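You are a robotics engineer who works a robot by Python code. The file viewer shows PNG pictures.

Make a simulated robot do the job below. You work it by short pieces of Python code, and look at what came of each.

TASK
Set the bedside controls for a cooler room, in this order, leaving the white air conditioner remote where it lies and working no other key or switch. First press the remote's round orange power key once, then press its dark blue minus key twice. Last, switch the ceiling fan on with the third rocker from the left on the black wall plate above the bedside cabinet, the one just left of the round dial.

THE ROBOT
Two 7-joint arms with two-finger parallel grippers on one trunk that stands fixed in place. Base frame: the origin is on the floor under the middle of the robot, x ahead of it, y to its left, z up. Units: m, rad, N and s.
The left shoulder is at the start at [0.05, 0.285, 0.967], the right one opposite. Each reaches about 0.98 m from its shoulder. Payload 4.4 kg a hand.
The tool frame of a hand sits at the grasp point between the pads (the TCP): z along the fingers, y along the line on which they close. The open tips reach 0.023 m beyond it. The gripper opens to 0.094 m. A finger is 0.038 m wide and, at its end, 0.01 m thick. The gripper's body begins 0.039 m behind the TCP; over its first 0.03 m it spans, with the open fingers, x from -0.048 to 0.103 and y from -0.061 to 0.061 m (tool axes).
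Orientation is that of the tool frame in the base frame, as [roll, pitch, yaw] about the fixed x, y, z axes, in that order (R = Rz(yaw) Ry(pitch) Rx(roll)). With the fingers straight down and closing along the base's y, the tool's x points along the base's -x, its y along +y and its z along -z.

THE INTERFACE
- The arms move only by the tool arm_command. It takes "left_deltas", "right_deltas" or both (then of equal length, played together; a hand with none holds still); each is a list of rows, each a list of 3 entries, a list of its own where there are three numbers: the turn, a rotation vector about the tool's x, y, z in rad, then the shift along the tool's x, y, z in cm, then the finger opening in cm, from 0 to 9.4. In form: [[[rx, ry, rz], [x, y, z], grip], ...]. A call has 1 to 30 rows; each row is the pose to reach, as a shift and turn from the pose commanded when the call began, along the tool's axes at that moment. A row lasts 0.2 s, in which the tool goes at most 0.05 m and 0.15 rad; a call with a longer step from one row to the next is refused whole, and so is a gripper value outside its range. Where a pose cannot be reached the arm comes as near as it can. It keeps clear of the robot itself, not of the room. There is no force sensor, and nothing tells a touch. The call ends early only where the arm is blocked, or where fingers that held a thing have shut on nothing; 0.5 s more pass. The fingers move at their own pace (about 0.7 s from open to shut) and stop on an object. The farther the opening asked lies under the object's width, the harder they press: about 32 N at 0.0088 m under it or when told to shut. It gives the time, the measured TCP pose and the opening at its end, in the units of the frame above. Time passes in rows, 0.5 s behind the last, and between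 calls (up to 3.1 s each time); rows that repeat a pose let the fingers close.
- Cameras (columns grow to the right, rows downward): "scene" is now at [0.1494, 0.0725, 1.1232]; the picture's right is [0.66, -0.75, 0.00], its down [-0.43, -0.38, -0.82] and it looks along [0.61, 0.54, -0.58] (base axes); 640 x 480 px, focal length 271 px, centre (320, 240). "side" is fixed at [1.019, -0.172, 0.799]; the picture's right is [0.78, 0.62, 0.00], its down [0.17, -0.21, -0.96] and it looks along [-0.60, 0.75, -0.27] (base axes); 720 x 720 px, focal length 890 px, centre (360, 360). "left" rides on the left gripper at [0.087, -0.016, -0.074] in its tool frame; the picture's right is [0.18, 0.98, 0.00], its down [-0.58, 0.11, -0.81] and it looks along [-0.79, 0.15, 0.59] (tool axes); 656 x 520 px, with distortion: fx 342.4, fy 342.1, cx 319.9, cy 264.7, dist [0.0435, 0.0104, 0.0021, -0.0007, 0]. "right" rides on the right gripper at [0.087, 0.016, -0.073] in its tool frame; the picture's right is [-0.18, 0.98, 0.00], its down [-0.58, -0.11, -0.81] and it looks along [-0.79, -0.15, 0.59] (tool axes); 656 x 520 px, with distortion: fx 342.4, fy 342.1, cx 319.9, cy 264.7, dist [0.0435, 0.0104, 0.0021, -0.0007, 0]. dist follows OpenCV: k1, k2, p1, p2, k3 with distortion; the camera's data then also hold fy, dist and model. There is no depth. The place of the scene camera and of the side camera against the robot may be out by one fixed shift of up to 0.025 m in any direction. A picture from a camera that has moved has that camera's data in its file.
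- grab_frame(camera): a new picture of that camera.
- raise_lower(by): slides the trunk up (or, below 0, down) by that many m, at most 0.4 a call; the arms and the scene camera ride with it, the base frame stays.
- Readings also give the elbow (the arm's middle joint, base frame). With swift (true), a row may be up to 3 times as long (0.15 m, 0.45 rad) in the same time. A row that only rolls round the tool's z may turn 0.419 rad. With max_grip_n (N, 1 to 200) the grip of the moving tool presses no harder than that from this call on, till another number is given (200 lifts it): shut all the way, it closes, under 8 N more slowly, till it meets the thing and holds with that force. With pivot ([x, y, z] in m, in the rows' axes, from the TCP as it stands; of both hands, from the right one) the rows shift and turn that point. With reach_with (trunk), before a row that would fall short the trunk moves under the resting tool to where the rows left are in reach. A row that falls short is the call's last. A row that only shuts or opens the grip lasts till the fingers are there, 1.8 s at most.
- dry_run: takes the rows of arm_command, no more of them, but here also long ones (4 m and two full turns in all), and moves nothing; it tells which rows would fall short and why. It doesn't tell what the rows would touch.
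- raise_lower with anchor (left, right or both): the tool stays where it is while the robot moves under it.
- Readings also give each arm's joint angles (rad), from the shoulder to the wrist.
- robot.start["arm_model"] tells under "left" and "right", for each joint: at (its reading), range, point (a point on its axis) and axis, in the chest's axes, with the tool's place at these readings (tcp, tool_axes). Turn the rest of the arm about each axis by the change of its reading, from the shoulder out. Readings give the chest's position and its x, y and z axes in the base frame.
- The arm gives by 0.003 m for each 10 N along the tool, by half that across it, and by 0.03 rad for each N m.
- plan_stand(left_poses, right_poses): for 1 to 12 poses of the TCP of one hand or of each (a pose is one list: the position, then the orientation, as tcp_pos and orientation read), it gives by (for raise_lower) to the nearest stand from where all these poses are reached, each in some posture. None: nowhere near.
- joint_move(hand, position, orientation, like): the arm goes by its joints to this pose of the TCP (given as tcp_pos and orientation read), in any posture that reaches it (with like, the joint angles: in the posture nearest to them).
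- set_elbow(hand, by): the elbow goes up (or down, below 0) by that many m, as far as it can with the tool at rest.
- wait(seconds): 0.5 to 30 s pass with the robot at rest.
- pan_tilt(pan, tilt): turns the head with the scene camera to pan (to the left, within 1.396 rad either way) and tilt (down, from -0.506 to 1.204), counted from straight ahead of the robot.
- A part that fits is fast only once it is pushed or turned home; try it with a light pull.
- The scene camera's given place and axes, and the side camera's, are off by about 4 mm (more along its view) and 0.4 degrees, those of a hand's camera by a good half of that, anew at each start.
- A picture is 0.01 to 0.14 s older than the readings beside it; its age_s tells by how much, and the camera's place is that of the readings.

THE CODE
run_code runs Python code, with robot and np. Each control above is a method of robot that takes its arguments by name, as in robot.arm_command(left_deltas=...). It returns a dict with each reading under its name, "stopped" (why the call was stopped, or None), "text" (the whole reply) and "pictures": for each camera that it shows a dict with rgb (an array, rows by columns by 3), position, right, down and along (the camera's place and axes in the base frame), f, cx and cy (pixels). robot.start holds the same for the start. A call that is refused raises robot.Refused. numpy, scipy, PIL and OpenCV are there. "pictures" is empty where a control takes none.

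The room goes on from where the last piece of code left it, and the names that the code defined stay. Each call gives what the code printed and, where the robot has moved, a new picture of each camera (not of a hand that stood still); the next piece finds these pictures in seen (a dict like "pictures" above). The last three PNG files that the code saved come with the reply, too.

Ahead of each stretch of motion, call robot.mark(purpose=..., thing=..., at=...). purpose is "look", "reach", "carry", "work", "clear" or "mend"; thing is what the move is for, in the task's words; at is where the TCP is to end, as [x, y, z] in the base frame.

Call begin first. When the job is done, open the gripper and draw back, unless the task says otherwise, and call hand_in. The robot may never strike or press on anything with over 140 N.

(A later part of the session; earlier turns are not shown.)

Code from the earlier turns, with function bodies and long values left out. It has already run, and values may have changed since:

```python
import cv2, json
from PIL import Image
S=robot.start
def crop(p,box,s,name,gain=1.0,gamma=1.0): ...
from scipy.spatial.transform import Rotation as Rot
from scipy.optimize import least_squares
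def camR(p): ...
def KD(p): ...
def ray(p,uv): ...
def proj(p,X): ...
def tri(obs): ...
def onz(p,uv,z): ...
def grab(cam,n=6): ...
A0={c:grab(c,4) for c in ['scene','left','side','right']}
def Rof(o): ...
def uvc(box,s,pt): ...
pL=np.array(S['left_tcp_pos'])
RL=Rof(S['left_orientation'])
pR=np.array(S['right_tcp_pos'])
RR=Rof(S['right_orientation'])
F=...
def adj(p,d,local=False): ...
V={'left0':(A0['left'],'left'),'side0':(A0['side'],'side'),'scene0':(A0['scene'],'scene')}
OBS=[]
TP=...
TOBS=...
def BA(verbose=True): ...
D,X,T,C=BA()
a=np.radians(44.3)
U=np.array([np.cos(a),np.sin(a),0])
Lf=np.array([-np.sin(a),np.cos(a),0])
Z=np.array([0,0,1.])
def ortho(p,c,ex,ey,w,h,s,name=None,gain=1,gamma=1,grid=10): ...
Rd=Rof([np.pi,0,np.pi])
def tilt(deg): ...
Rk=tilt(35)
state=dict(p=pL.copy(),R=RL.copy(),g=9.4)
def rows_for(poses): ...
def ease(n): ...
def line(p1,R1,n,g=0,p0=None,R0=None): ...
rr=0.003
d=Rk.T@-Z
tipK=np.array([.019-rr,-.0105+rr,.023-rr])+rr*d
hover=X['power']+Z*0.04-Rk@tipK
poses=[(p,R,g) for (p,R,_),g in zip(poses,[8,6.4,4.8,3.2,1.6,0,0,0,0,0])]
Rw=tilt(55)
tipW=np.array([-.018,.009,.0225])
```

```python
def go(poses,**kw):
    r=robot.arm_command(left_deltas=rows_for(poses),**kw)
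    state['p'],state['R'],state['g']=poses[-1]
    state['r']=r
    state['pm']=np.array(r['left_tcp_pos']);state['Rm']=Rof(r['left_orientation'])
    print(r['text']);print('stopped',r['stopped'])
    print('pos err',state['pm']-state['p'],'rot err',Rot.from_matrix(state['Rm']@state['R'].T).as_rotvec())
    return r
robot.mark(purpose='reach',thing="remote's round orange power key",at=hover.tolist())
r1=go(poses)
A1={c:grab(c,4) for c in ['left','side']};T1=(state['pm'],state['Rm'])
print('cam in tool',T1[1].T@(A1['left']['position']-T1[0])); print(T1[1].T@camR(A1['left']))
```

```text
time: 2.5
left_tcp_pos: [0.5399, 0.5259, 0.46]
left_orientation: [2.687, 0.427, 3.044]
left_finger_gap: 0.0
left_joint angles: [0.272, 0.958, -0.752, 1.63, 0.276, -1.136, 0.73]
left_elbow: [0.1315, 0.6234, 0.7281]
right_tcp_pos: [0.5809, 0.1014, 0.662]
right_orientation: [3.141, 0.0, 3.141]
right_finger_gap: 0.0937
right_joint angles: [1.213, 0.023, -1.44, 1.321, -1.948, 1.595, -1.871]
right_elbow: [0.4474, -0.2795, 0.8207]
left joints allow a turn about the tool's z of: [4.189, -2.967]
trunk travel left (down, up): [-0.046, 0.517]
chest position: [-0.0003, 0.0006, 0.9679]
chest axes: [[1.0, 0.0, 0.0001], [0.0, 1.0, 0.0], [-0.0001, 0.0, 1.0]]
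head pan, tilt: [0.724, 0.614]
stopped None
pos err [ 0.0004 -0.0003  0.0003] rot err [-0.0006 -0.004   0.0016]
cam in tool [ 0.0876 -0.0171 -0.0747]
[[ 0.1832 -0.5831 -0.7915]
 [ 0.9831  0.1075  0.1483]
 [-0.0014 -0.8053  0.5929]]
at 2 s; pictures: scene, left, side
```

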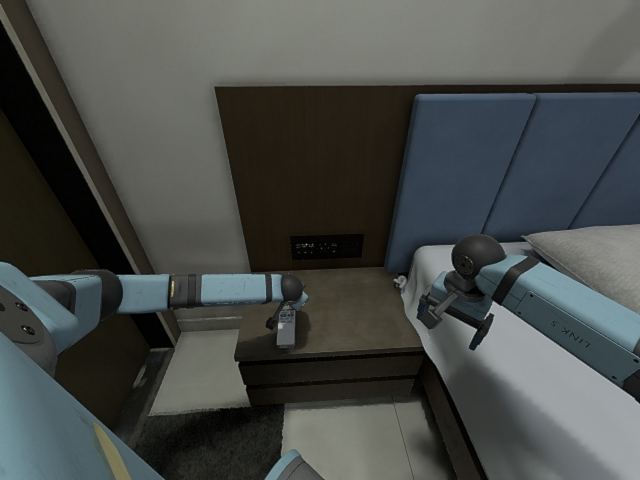

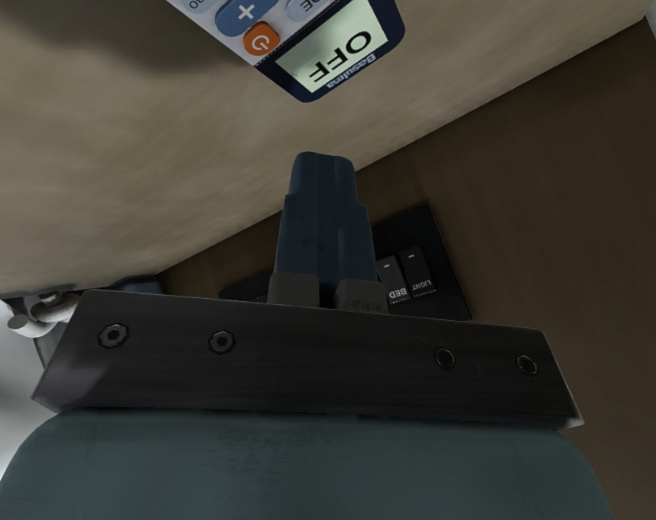

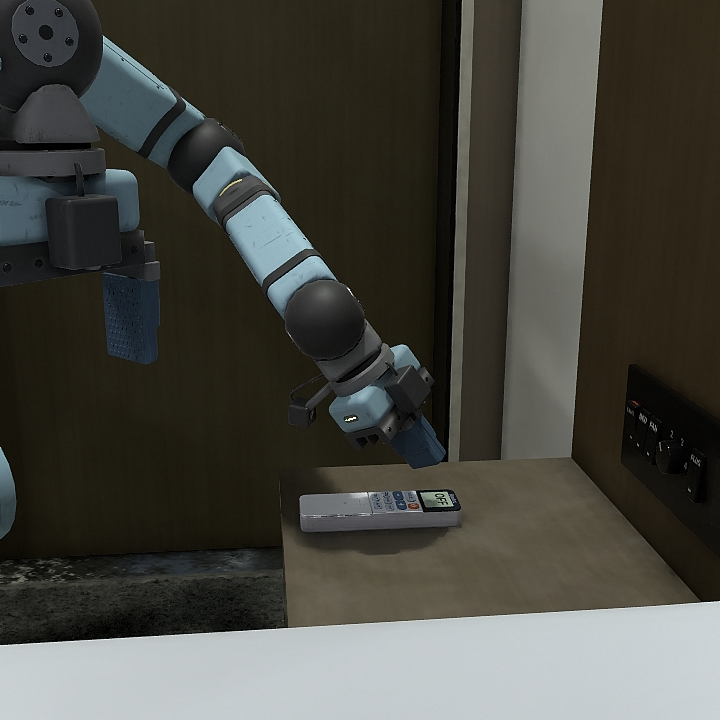

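```python
def overlay(p,box,s,name,pts=(),lines=(),gain=1,gamma=1):
    crop(p,box,s,name,gain,gamma)
    im=np.array(Image.open(name))
    f=lambda Xw:tuple(int(round(v)) for v in (proj(p,Xw)-box[:2]+.5)*s-.5)
    for a_,b_ in lines: cv2.line(im,f(a_),f(b_),(255,255,0),1)
    for q in pts: cv2.circle(im,f(q),3,(255,0,255),-1)
    Image.fromarray(im).save(name)
def fbox(p,R,hy=.0105):
    c=[np.array([sx*.019,sy*hy,.023]) for sx,sy in[(1,-1),(1,1),(-1,1),(-1,-1)]]
    L=[(c[i],c[(i+1)%4]) for i in range(4)]+[(q,q-[0,0,.02]) for q in c]
    return [(p+R@a_,p+R@b_) for a_,b_ in L]
cl=adj(A1['left'],D['left'],True);cs=adj(A1['side'],D['side'])
pts=list(X.values())+[T1[0]+T1[1]@tipK]
overlay(cl,(200,0,420,220),5,'a.png',pts,fbox(*T1),gain=1.3,gamma=.8)
overlay(cs,(360,410,470,530),9,'b.png',pts,fbox(*T1),gain=1.5,gamma=.8)
overlay(cl,(360,190,490,330),7,'c.png',pts,gain=3,gamma=.8)
print(T1[1].T@(cl['position']-T1[0]))
for i in range(3):
    r=robot.grab_frame(camera='left');print({k:v for k,v in r.items() if k!='pictures'},r['pictures']['left']['position'],r['pictures']['left']['along'])
print(seen['left']['position'],seen['left']['along'], r1['pictures'].keys())
```

```text
[ 0.0885 -0.0155 -0.0727]
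{'stopped': None, 'text': 'taken', 'taken': ''} [0.4313 0.4881 0.478 ] [ 0.9481  0.3027 -0.0978]
{'stopped': None, 'text': 'taken', 'taken': ''} [0.4313 0.4881 0.478 ] [ 0.9481  0.3027 -0.0978]
{'stopped': None, 'text': 'taken', 'taken': ''} [0.4313 0.4881 0.478 ] [ 0.9481  0.3027 -0.0978]
[0.4313 0.4881 0.478 ] [ 0.9481  0.3027 -0.0978] dict_keys([])
at 2 s; pictures: a.png, b.png, c.png
```

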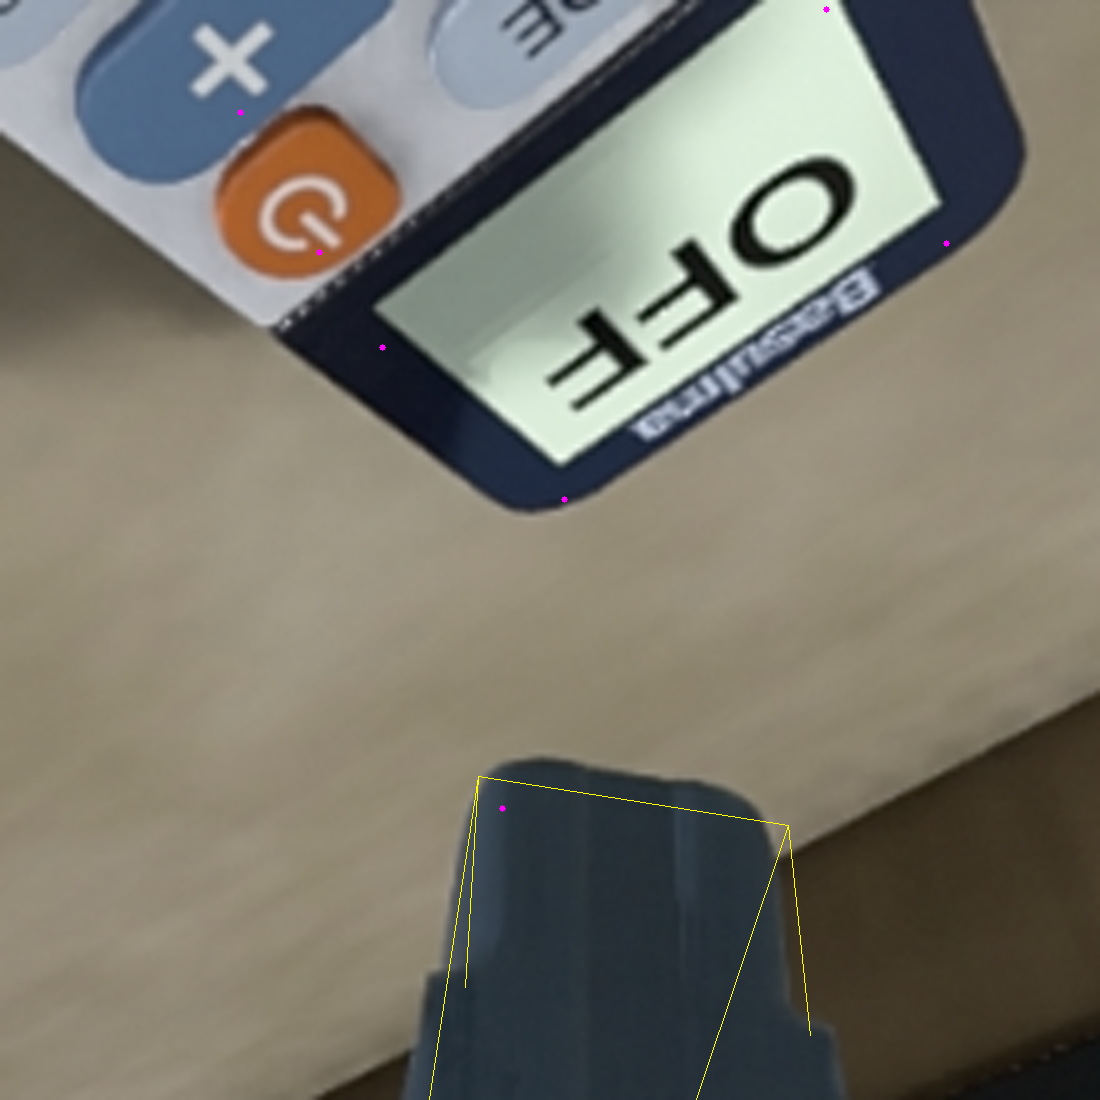

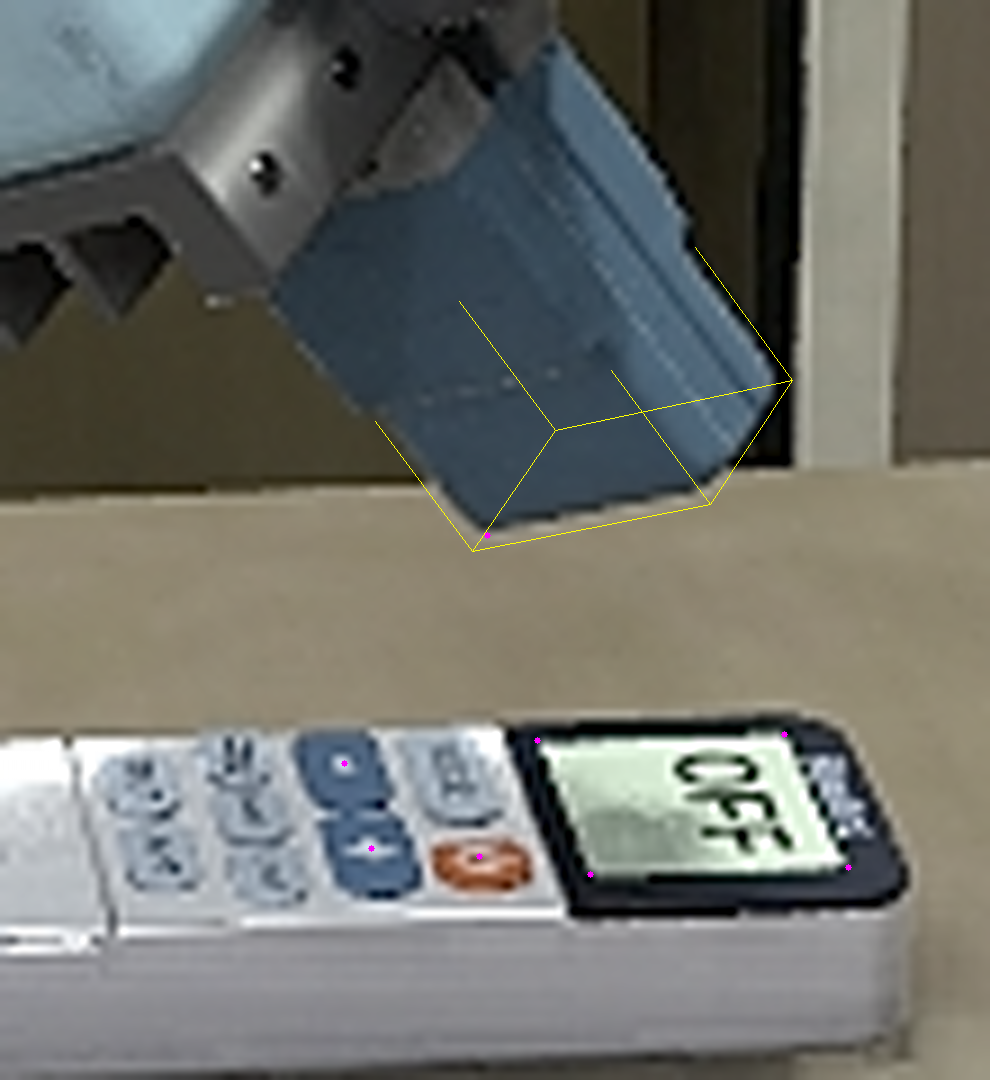

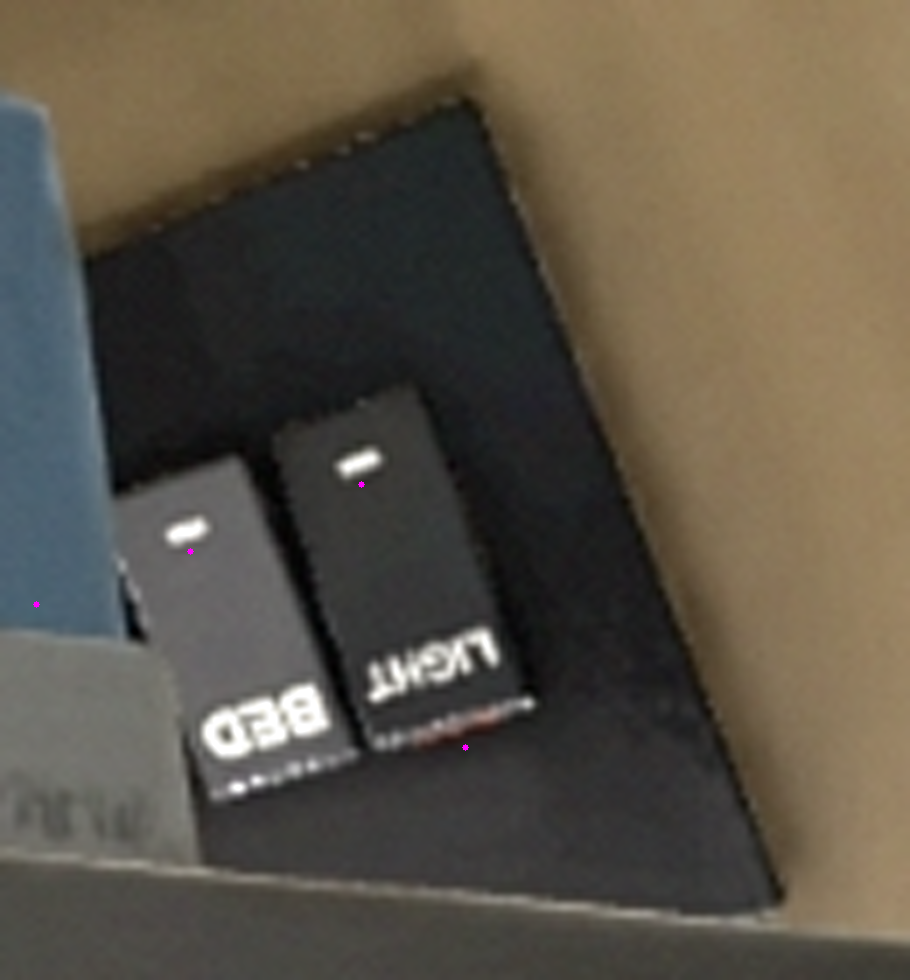

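```python
cT=np.array([0.0868,-0.0164,-0.0745]);RcT=(Rot.from_matrix([RL.T@camR(A0['left']),T1[1].T@camR(A1['left'])]).mean()).as_matrix()
def toolfromcam(p):
    R=camR(p)@RcT.T;return np.array(p['position'])-R@cT,R
def FK(r):
    m=S['arm_model']['left'];q=np.array(r['left_joint angles'])-m['at']
    R=np.eye(3);t=np.zeros(3)
    for i in range(7):
        ax=np.array(m['axis'][i]);ax/=np.linalg.norm(ax);pt=np.array(m['point'][i])
        Ri=Rot.from_rotvec(ax*q[i]).as_matrix();t=t+R@(pt-Ri@pt);R=R@Ri
    return R@m['tcp']+t+r['chest position']
print(pL,toolfromcam(A0['left'])[0],FK(S));print(T1[0],toolfromcam(A1['left'])[0],FK(r1),hover)
V['left1']=(A1['left'],'left')
for f,pt in dict(plus=(231,60),power=(304,211),lcd1=(373,305),lcd3=(943,203),lcd4=(560,467)).items(): OBS.append((f,'left1',uvc((200,0),5,pt),.5 if f!='power' else 1))
for f,pt in dict(bed=(186,531),light=(359,462)).items(): OBS.append((f,'left1',uvc((360,190),7,pt),.5))
T0c=toolfromcam(A0['left']);T1c=toolfromcam(A1['left'])
TOBS=[(t,v,(T0c if P[0] is pL else P),uv,s) for t,v,P,uv,s in TOBS]
D,X,T,C=BA()
cl=C['left1'];cs=adj(A1['side'],D['side'])
pts=list(X.values())+[T1c[0]+T1c[1]@tipK]
overlay(cl,(200,0,420,220),5,'a.png',pts,fbox(*T1c),gain=1.3,gamma=.8)
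overlay(cs,(360,410,470,530),9,'b.png',pts,fbox(*T1c),gain=1.5,gamma=.8)
```

```text
[0.4482 0.5525 0.6453] [0.4491 0.5524 0.6464] [0.4477 0.5522 0.6463]
[0.5399 0.5259 0.46  ] [0.5392 0.5252 0.4595] [0.5395 0.5263 0.4609] [0.5395 0.5262 0.4597]
cost 8.523633387722944 n 140
left [ 0.0015 -0.0002  0.0011  0.004   0.0017 -0.0008]
side [ 0.0109 -0.0051 -0.0125 -0.0022 -0.0033  0.0019]
scene [ 0.0009 -0.0071 -0.0202 -0.0042  0.0023  0.0017]
bed [0.7243 0.6464 0.4663] [0.0013 0.001  0.0008]
fan [0.741  0.6298 0.4662] [0.0014 0.0011 0.0009]
lcd1 [0.5457 0.5352 0.3875] [0.001  0.0006 0.0009]
lcd2 [0.5196 0.5618 0.3882] [0.001  0.0008 0.001 ]
lcd3 [0.5412 0.5829 0.3875] [0.0009 0.0008 0.0009]
lcd4 [0.5678 0.5561 0.3873] [0.001  0.0007 0.0009]
light [0.7092 0.6655 0.4652] [0.0012 0.001  0.0008]
minus [0.5068 0.5397 0.3893] [0.001  0.0008 0.001 ]
plug [0.8026 0.5684 0.4663] [0.0016 0.0012 0.001 ]
plus [0.5233 0.5227 0.3891] [0.001  0.0006 0.001 ]
power [0.5346 0.5284 0.3892] [0.001  0.0007 0.0009]
red [0.7107 0.667  0.5022] [0.0012 0.0011 0.0009]
tri [0.4732 0.4905 0.388 ] [0.001  0.0008 0.0011]
Lmm [-0.0189 -0.0476  0.0231]
Lmp [-0.0187  0.0476  0.0233]
Lpm [ 0.0187 -0.0476  0.0228]
Lpp [0.0187 0.0477 0.0232]
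left0 [-0.0004  0.     -0.0001  0.0007  0.0003 -0.0001]
left1 [ 0.0003  0.      0.0003 -0.0004 -0.0001  0.0001]
at 2 s; pictures: a.png, b.png
```

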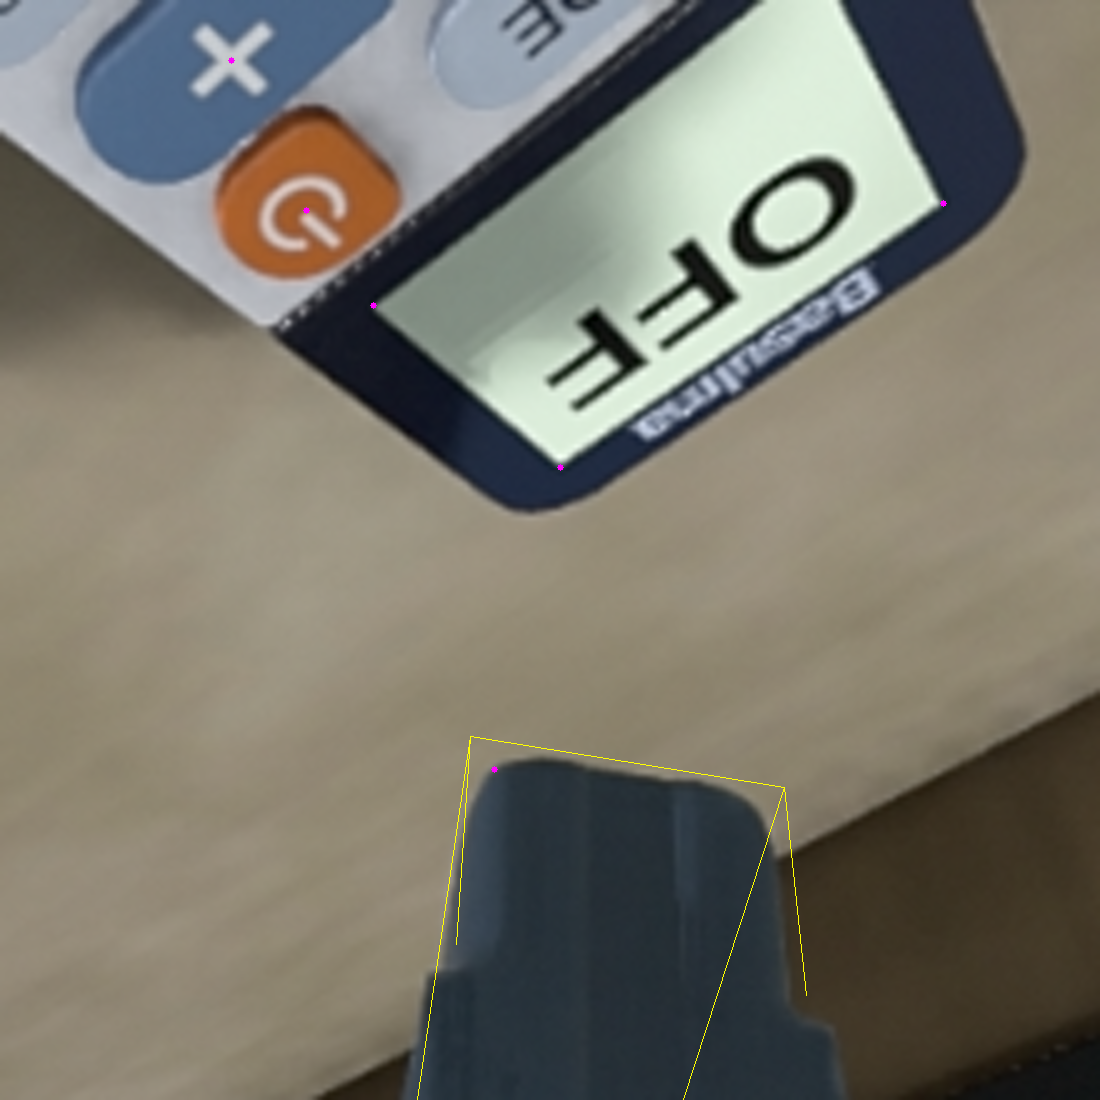

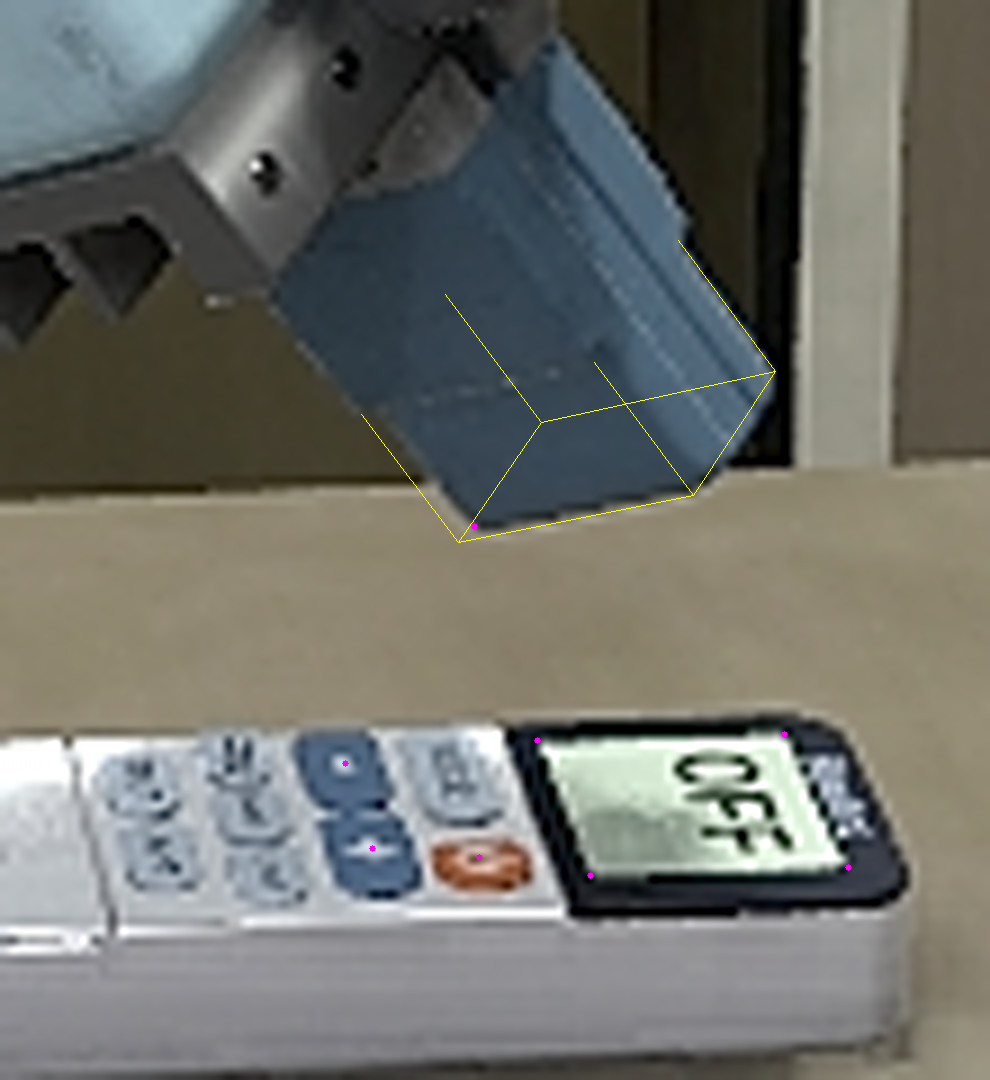

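```python
tgt=X['power']+Z*0.008-Rk@tipK
robot.mark(purpose='reach',thing="remote's round orange power key",at=tgt.tolist())
r2=go(line(tgt,Rk,4))
A2={c:grab(c,4) for c in ['left','side']};T2=(state['pm'],state['Rm']);T2c=toolfromcam(A2['left'])
print(tgt,T2[0],T2c[0],FK(r2))
cl=adj(A2['left'],D['left'],True);cs=adj(A2['side'],D['side'])
tp=T2c[0]+T2c[1]@tipK
pts=list(X.values())+[tp,tp-Z*.004,tp-Z*.008]
overlay(cl,(220,40,400,200),6,'a.png',pts,gain=1.3,gamma=.8)
overlay(cs,(370,450,470,530),10,'b.png',pts,gain=1.5,gamma=.8)
```

```text
time: 3.8
left_tcp_pos: [0.5402, 0.5253, 0.4247]
left_orientation: [2.687, 0.425, 3.044]
left_finger_gap: 0.0
left_joint angles: [0.264, 0.909, -0.766, 1.55, 0.234, -1.082, 0.737]
left_elbow: [0.1328, 0.6069, 0.7111]
right_tcp_pos: [0.5809, 0.1015, 0.6621]
right_orientation: [3.141, 0.0, 3.141]
right_finger_gap: 0.0937
right_joint angles: [1.213, 0.023, -1.44, 1.321, -1.948, 1.595, -1.871]
right_elbow: [0.4474, -0.2795, 0.8207]
left joints allow a turn about the tool's z of: [4.538, -2.793]
trunk travel left (down, up): [-0.046, 0.517]
chest position: [-0.0003, 0.0006, 0.9679]
chest axes: [[1.0, 0.0, 0.0001], [0.0, 1.0, 0.0], [-0.0001, 0.0, 1.0]]
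head pan, tilt: [0.724, 0.614]
stopped None
pos err [-0.     -0.0005 -0.0014] rot err [-0.0004 -0.002   0.0016]
[0.5402 0.5258 0.4261] [0.5402 0.5253 0.4247] [0.5401 0.5254 0.4257] [0.5399 0.5257 0.4268]
at 4 s; pictures: scene, left, side, a.png, b.png
```

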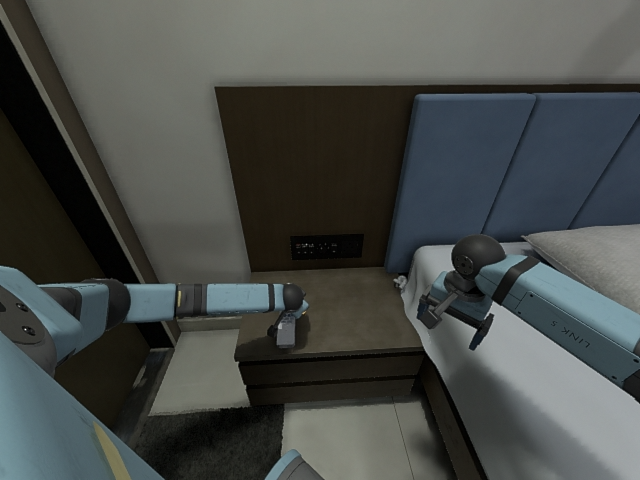

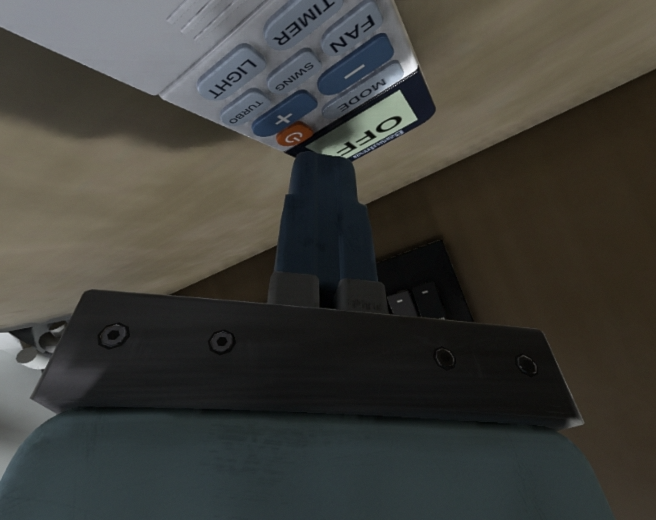

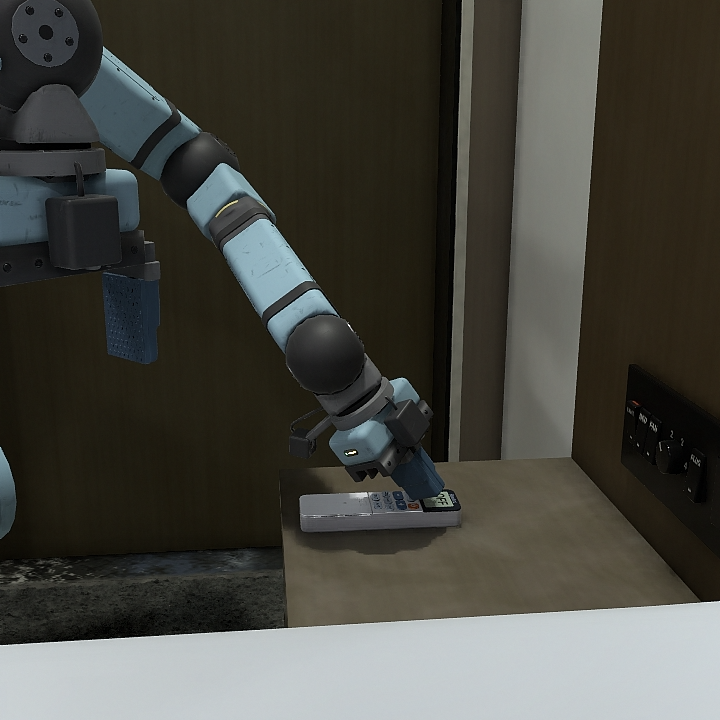

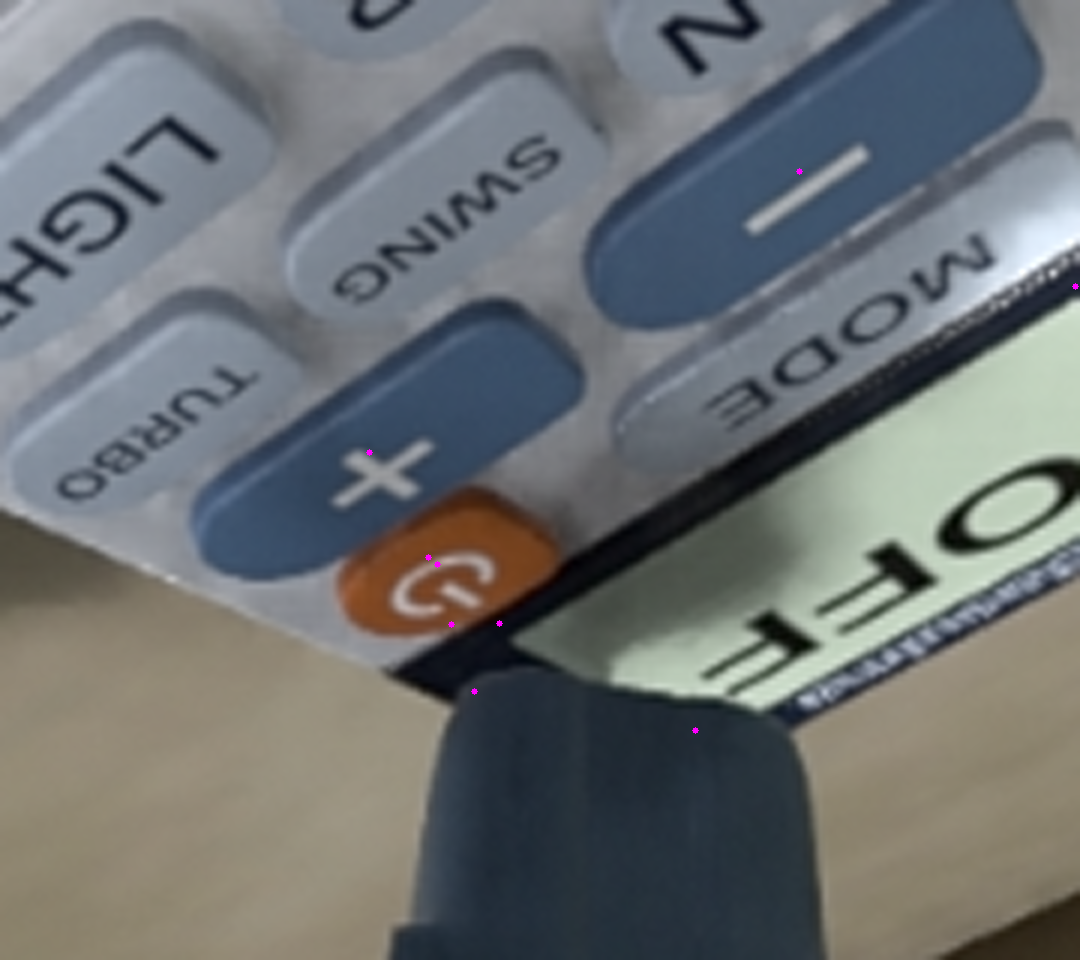

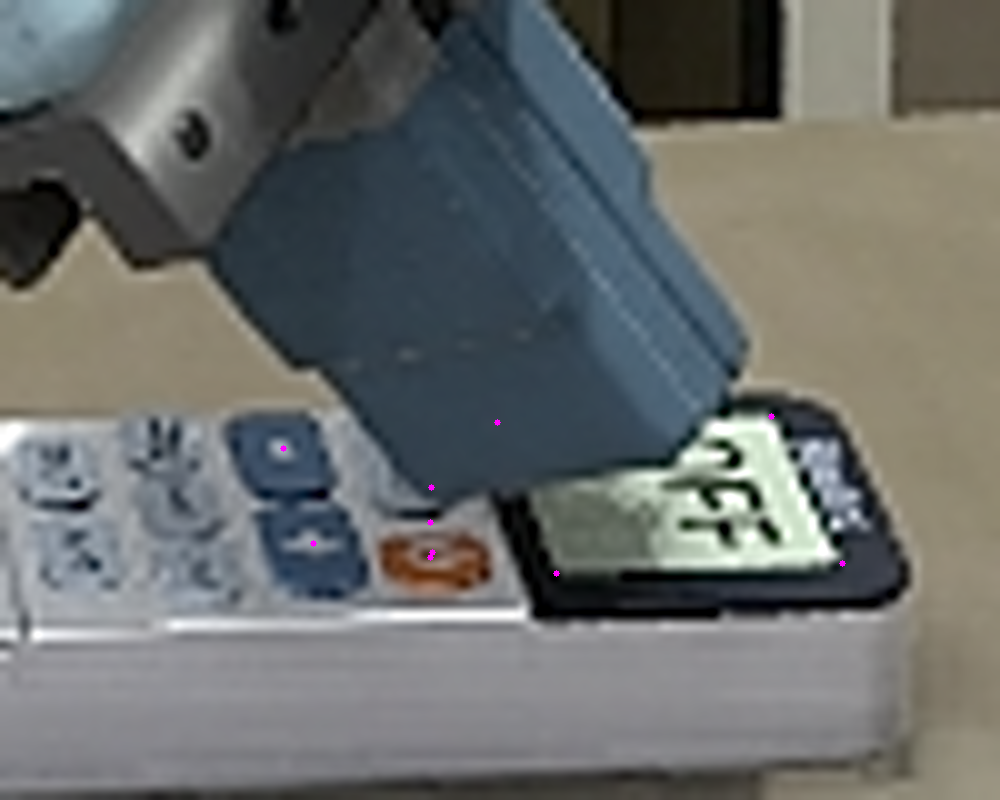

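```python
V['left2']=(A2['left'],'left')
for f,pt in dict(plus=(382,473),power=(445,584),minus=(808,190),lcd1=(511,641)).items(): OBS.append((f,'left2',uvc((220,40),6,pt),.5 if f!='power' else 1))
D,X,T,C=BA(False)
def truetool(pic,Cv):
    c0=adj(pic,D['left'],True);p,R=toolfromcam(pic)
    M=camR(Cv)@camR(c0).T
    return Cv['position']+M@(p-c0['position']),M@R
p_,R_=truetool(A2['left'],C['left2'])
off=X['power']-(p_+R_@tipK);print('key - tip',off, 'minus-power',X['minus']-X['power'])
assert np.linalg.norm(off[:2])<.002 and -.008<off[2]<-.005
b=state['p'].copy();depth=-0.0094
robot.mark(purpose='work',thing="remote's round orange power key",at=(b+Z*depth).tolist())
r3=go([(b+Z*h,Rk,0) for h in [-.004,-.0072,depth,depth,-.004,.002,.004]])
A3={c:grab(c,3) for c in ['left','side']}
crop(A3['left'],(200,10,450,190),4,'a.png',gain=1.3,gamma=.8)
crop(A3['side'],(370,450,470,530),10,'b.png',gain=1.5,gamma=.8)
```

```text
key - tip [-0.0002  0.0005 -0.0063] minus-power [-0.0277  0.0113 -0.0001]
time: 5.5
left_tcp_pos: [0.5403, 0.5232, 0.4297]
left_orientation: [2.687, 0.425, 3.044]
left_finger_gap: 0.0
left_joint angles: [0.262, 0.913, -0.761, 1.562, 0.237, -1.091, 0.733]
left_elbow: [0.1332, 0.6088, 0.7144]
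right_tcp_pos: [0.5809, 0.1015, 0.662]
right_orientation: [3.141, 0.0, 3.141]
right_finger_gap: 0.0937
right_joint angles: [1.213, 0.023, -1.44, 1.321, -1.948, 1.597, -1.871]
right_elbow: [0.4474, -0.2795, 0.8207]
left joints allow a turn about the tool's z of: [4.538, -2.793]
trunk travel left (down, up): [-0.046, 0.517]
chest position: [-0.0003, 0.0006, 0.9679]
chest axes: [[1.0, 0.0, 0.0], [0.0, 1.0, 0.0], [0.0, 0.0, 1.0]]
head pan, tilt: [0.724, 0.614]
stopped None
pos err [ 0.0001 -0.0026 -0.0004] rot err [-0.0004 -0.002   0.0016]
at 6 s; pictures: scene, left, side, a.png, b.png
```

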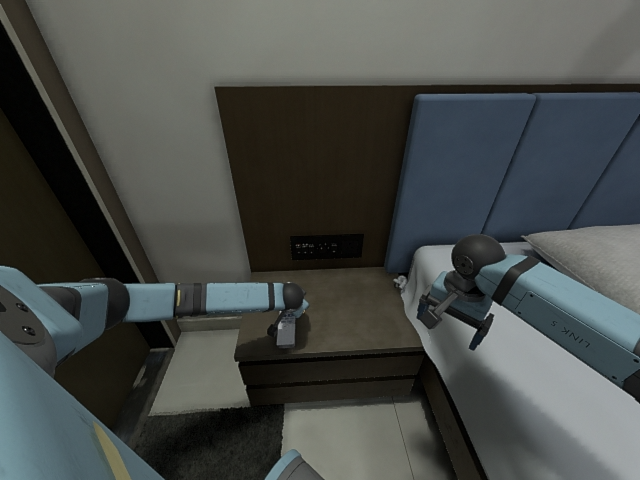

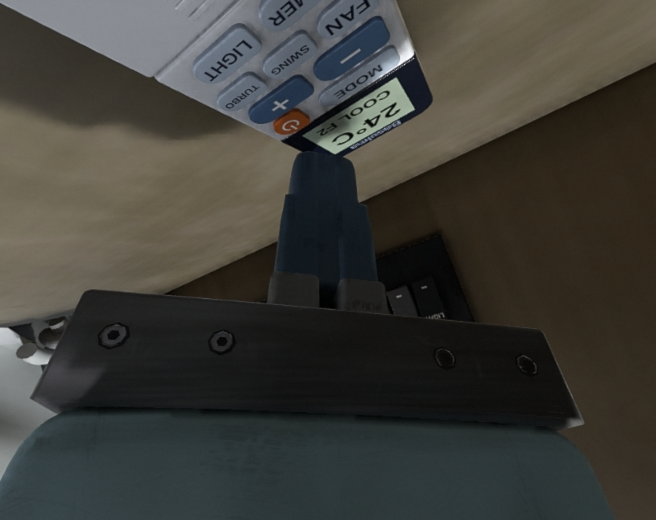

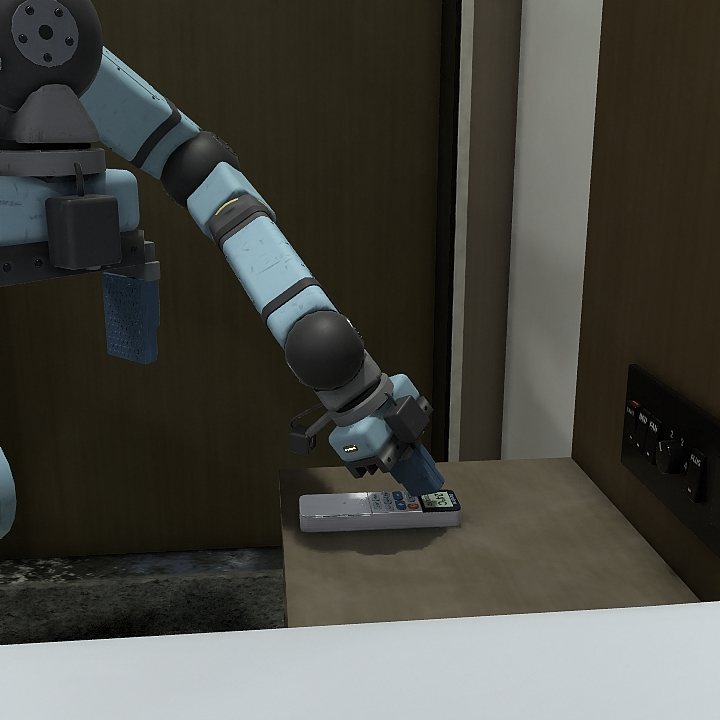

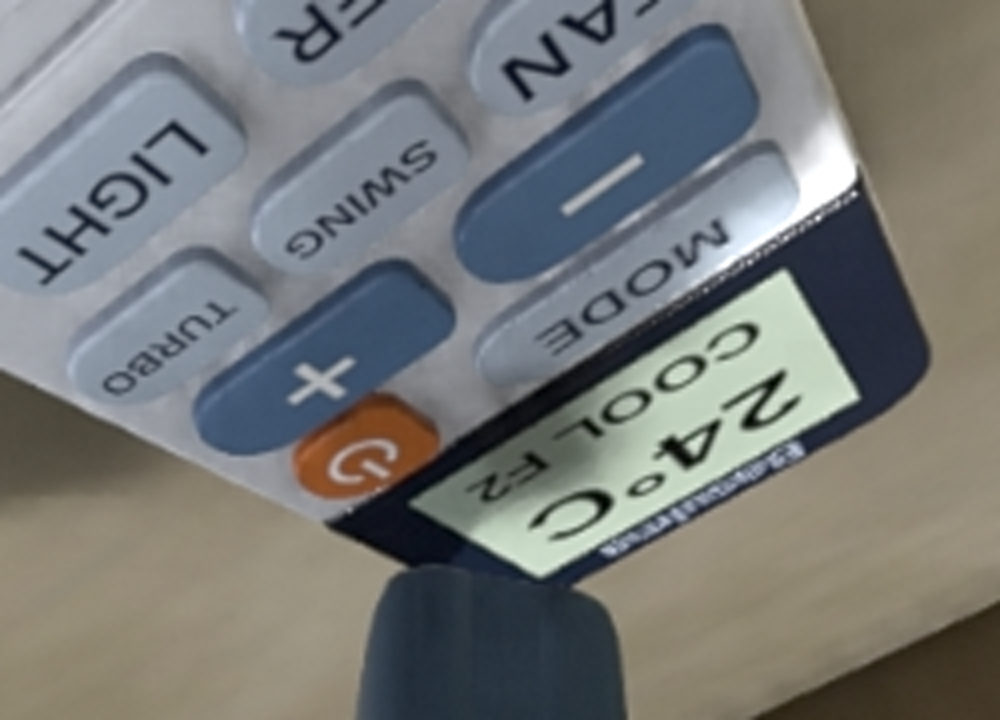

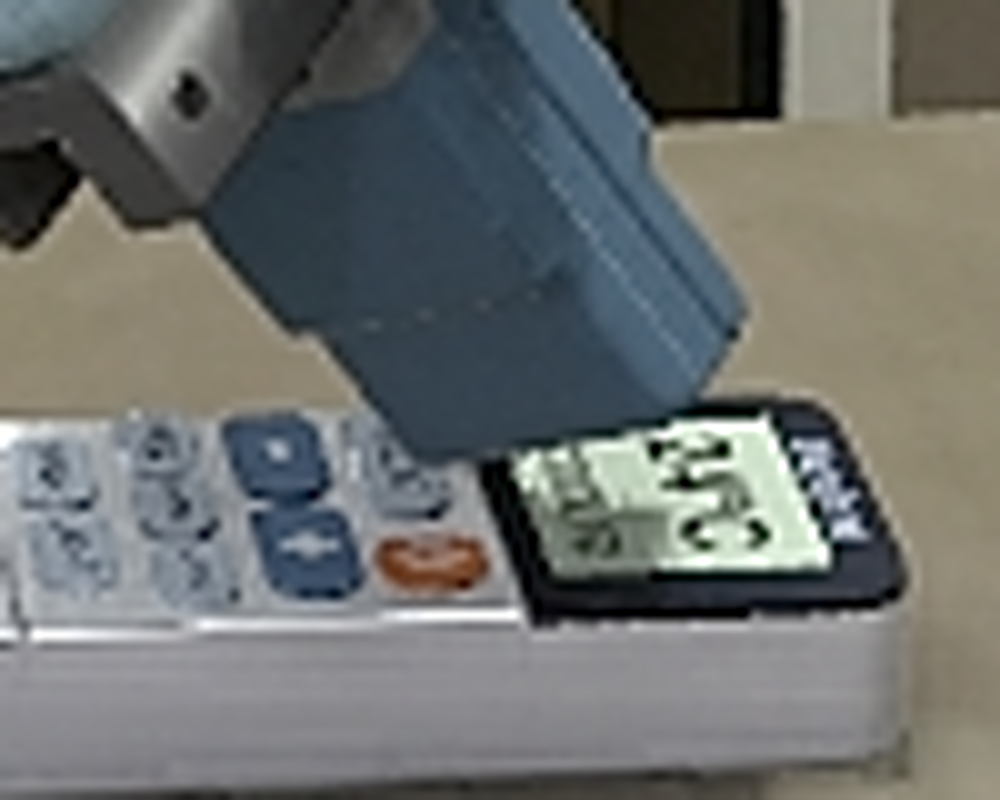

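```python
def relfit(pic,obs):
    c0=adj(pic,D['left'],True)
    s=least_squares(lambda t:np.concatenate([proj(c0,X[f]+t)-uv for f,uv in obs.items()]),np.zeros(3),x_scale=.001)
    return s.x,s.fun
t,f=relfit(A3['left'],{k:uvc((200,10),4,v) for k,v in dict(plus=(321,381),power=(363,460),minus=(602,184),lcd1=(410,501),lcd2=(785,267),lcd3=(861,398),lcd4=(541,579)).items()})
print(t,f)
p_,R_=toolfromcam(A3['left']);print(p_,state['p'],FK(r3))
tp=p_+R_@tipK
print('power-tip',X['power']+t-tp,'minus-tip',X['minus']+t-tp)
offm=X['minus']+t-tp
```

```text
[ 0.001  -0.001   0.0019] [-0.2298 -0.3721  0.4667 -0.3784 -0.4146  0.2678 -0.4049  0.0924  0.7496  0.958   0.2765 -0.3897 -0.4443 -0.4147]
[0.5408 0.5237 0.4318] [0.5402 0.5258 0.4301] [0.5395 0.5247 0.4309]
power-tip [ 0.0001  0.001  -0.0109] minus-tip [-0.0276  0.0123 -0.0109]
at 6 s; pictures: none, as the robot has not moved
```

```python
bm=b+np.array([-0.0276,0.0119,0])-U*0.0005
robot.mark(purpose='work',thing="remote's dark blue minus key (first press)",at=(bm+Z*depth).tolist())
p0=state['p']
poses=[(p0+(bm+Z*.004-p0)*s+Z*dz,Rk,0) for s,dz in [(.2,.001),(.6,.0015),(.9,0),(1,-.003)]]+[(bm+Z*h,Rk,0) for h in [-.003,-.007,depth,depth,-.004,.001]]
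r4=go(poses)
A4={c:grab(c,3) for c in ['left','side']}
crop(A4['left'],(160,40,410,220),4,'a.png',gain=1.3,gamma=.8)
crop(A4['side'],(370,450,470,530),10,'b.png',gain=1.5,gamma=.8)
```

```text
time: 8.0
left_tcp_pos: [0.5133, 0.5362, 0.4277]
left_orientation: [2.687, 0.425, 3.044]
left_finger_gap: 0.0
left_joint angles: [0.209, 0.972, -0.768, 1.611, 0.234, -1.066, 0.785]
left_elbow: [0.1157, 0.6235, 0.7283]
right_tcp_pos: [0.5809, 0.1015, 0.662]
right_orientation: [3.141, 0.0, 3.141]
right_finger_gap: 0.0937
right_joint angles: [1.213, 0.023, -1.438, 1.323, -1.946, 1.597, -1.871]
right_elbow: [0.443, -0.2779, 0.822]
left joints allow a turn about the tool's z of: [4.538, -2.967]
trunk travel left (down, up): [-0.046, 0.517]
chest position: [-0.0002, 0.0001, 0.9659]
chest axes: [[1.0, 0.0, 0.0], [0.0, 1.0, 0.0], [0.0, 0.0, 1.0]]
head pan, tilt: [0.724, 0.614]
stopped None
pos err [ 0.001  -0.0011  0.0006] rot err [-0.0004 -0.002   0.0016]
at 8 s; pictures: scene, left, side, a.png, b.png
```

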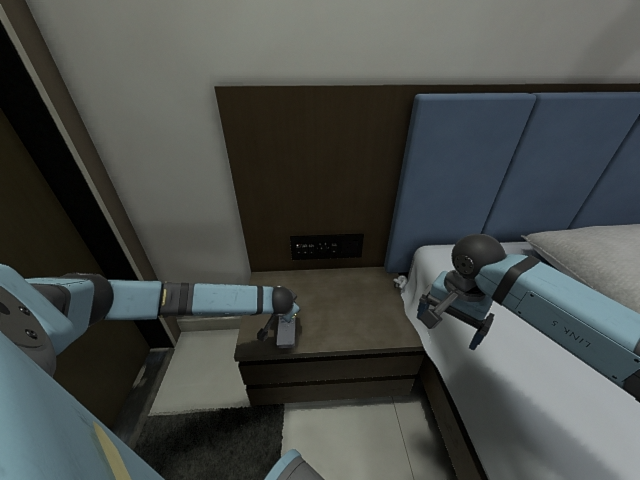

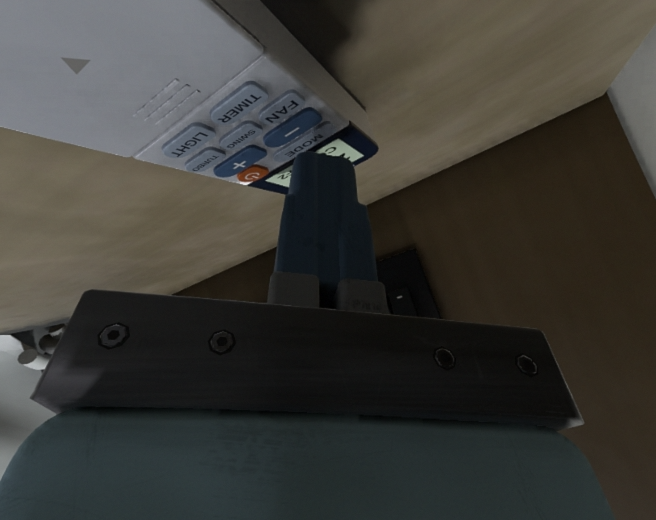

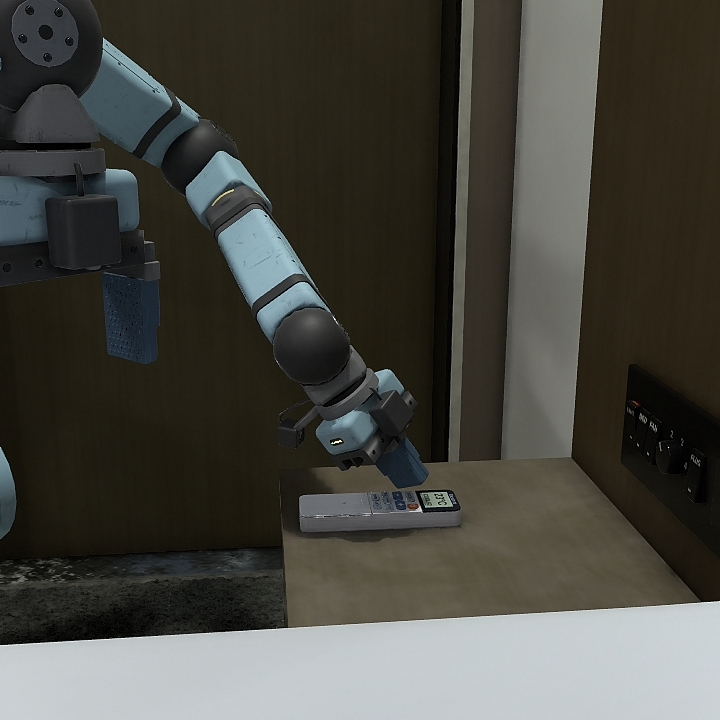

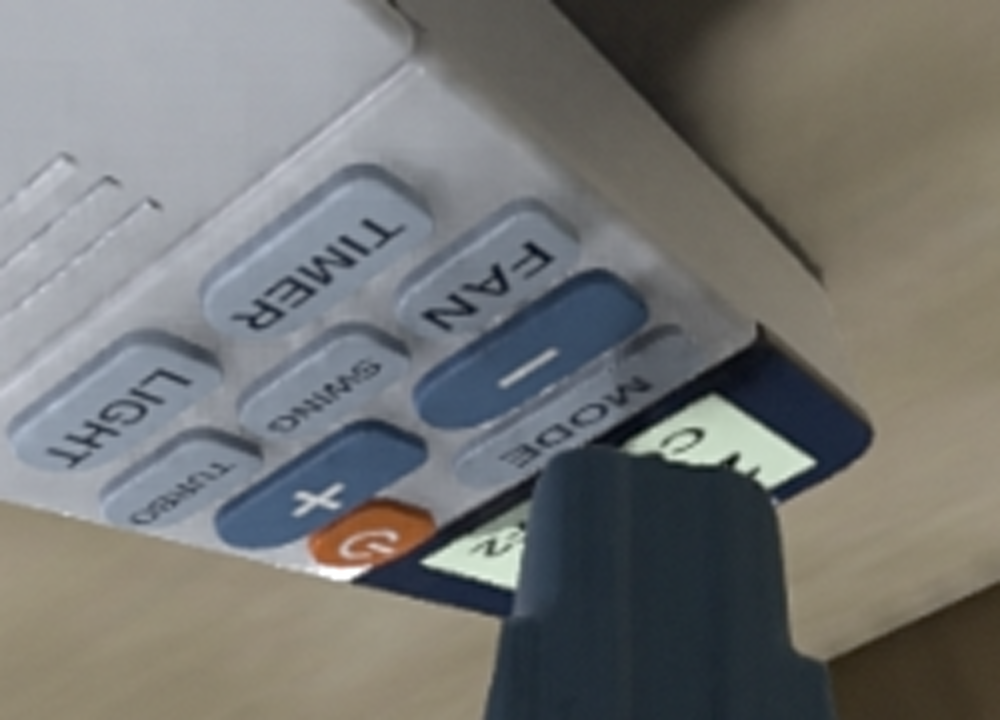

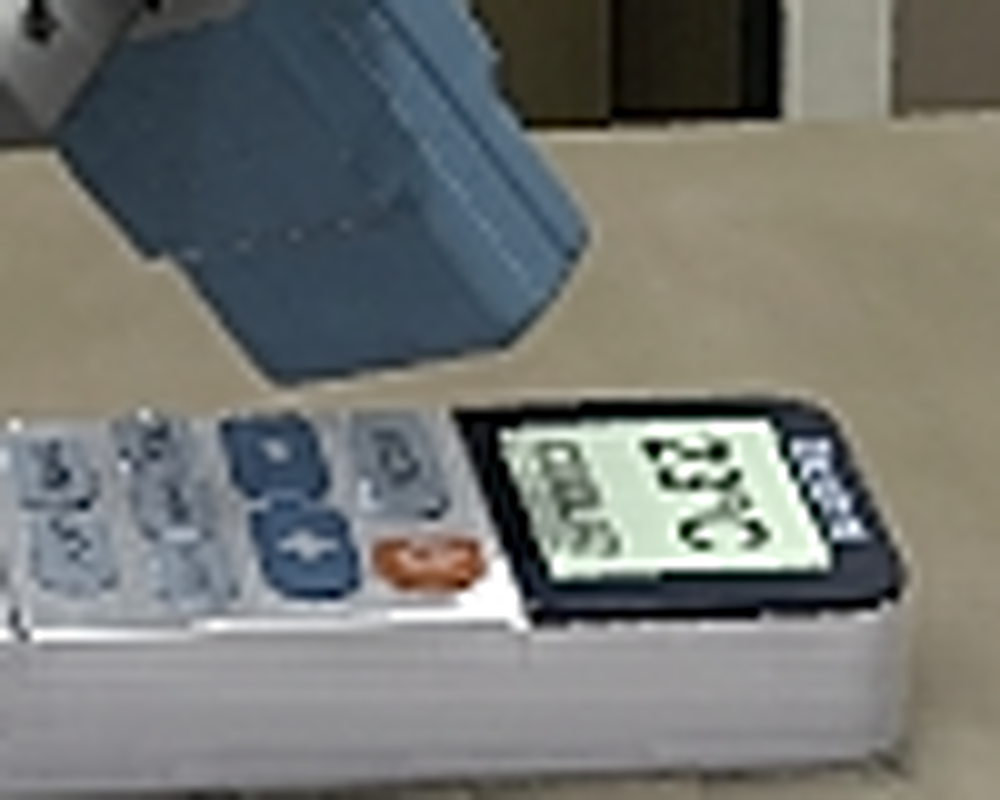

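```python
t,f=relfit(A4['left'],{k:uvc((160,40),4,v) for k,v in dict(plus=(319,498),power=(369,547),minus=(528,367),lcd1=(420,562),lcd2=(712,391),lcd3=(819,464)).items()})
p_,R_=toolfromcam(A4['left']);off=X['minus']+t-(p_+R_@tipK);print(off,f)
assert np.linalg.norm(off[:2])<.0025 and -.0085<off[2]<-.006
robot.mark(purpose='work',thing="remote's dark blue minus key (second press)",at=(bm+Z*depth).tolist())
r5=go([(bm+Z*h,Rk,0) for h in [-.003,-.007,depth,depth,-.004,.004,.010]])
A5={c:grab(c,3) for c in ['left','side']}
crop(A5['left'],(160,10,410,190),4,'a.png',gain=1.3,gamma=.8)
ortho(adj(A5['side'],D['side']),(X['lcd1']+X['lcd3'])/2,-Lf,-U,60,60,8,'b.png',gain=1.4,grid=100)
crop(A5['side'],(615,385,715,505),9,'c.png',gain=3.5,gamma=.8)
```

```text
[-0.0003  0.0002 -0.0081] [-0.4558  0.1729  0.1294 -1.118  -0.2051  0.1914 -0.0666 -0.1264  0.8457  1.2644 -0.2161 -0.5777]
time: 9.7
left_tcp_pos: [0.5118, 0.5373, 0.4357]
left_orientation: [2.687, 0.427, 3.044]
left_finger_gap: 0.0
left_joint angles: [0.206, 0.986, -0.757, 1.635, 0.244, -1.079, 0.78]
left_elbow: [0.1159, 0.6287, 0.7314]
right_tcp_pos: [0.5809, 0.1014, 0.6621]
right_orientation: [3.141, 0.0, 3.141]
right_finger_gap: 0.0937
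right_joint angles: [1.213, 0.023, -1.438, 1.323, -1.946, 1.597, -1.871]
right_elbow: [0.443, -0.2779, 0.822]
left joints allow a turn about the tool's z of: [4.538, -2.967]
trunk travel left (down, up): [-0.046, 0.517]
chest position: [-0.0003, 0.0, 0.966]
chest axes: [[1.0, 0.0, 0.0001], [0.0, 1.0, 0.0001], [-0.0001, -0.0001, 1.0]]
head pan, tilt: [0.724, 0.614]
stopped None
pos err [-0.0005 -0.     -0.0004] rot err [-0.0006 -0.004   0.0016]
at 10 s; pictures: scene, left, side, a.png, b.png, c.png
```

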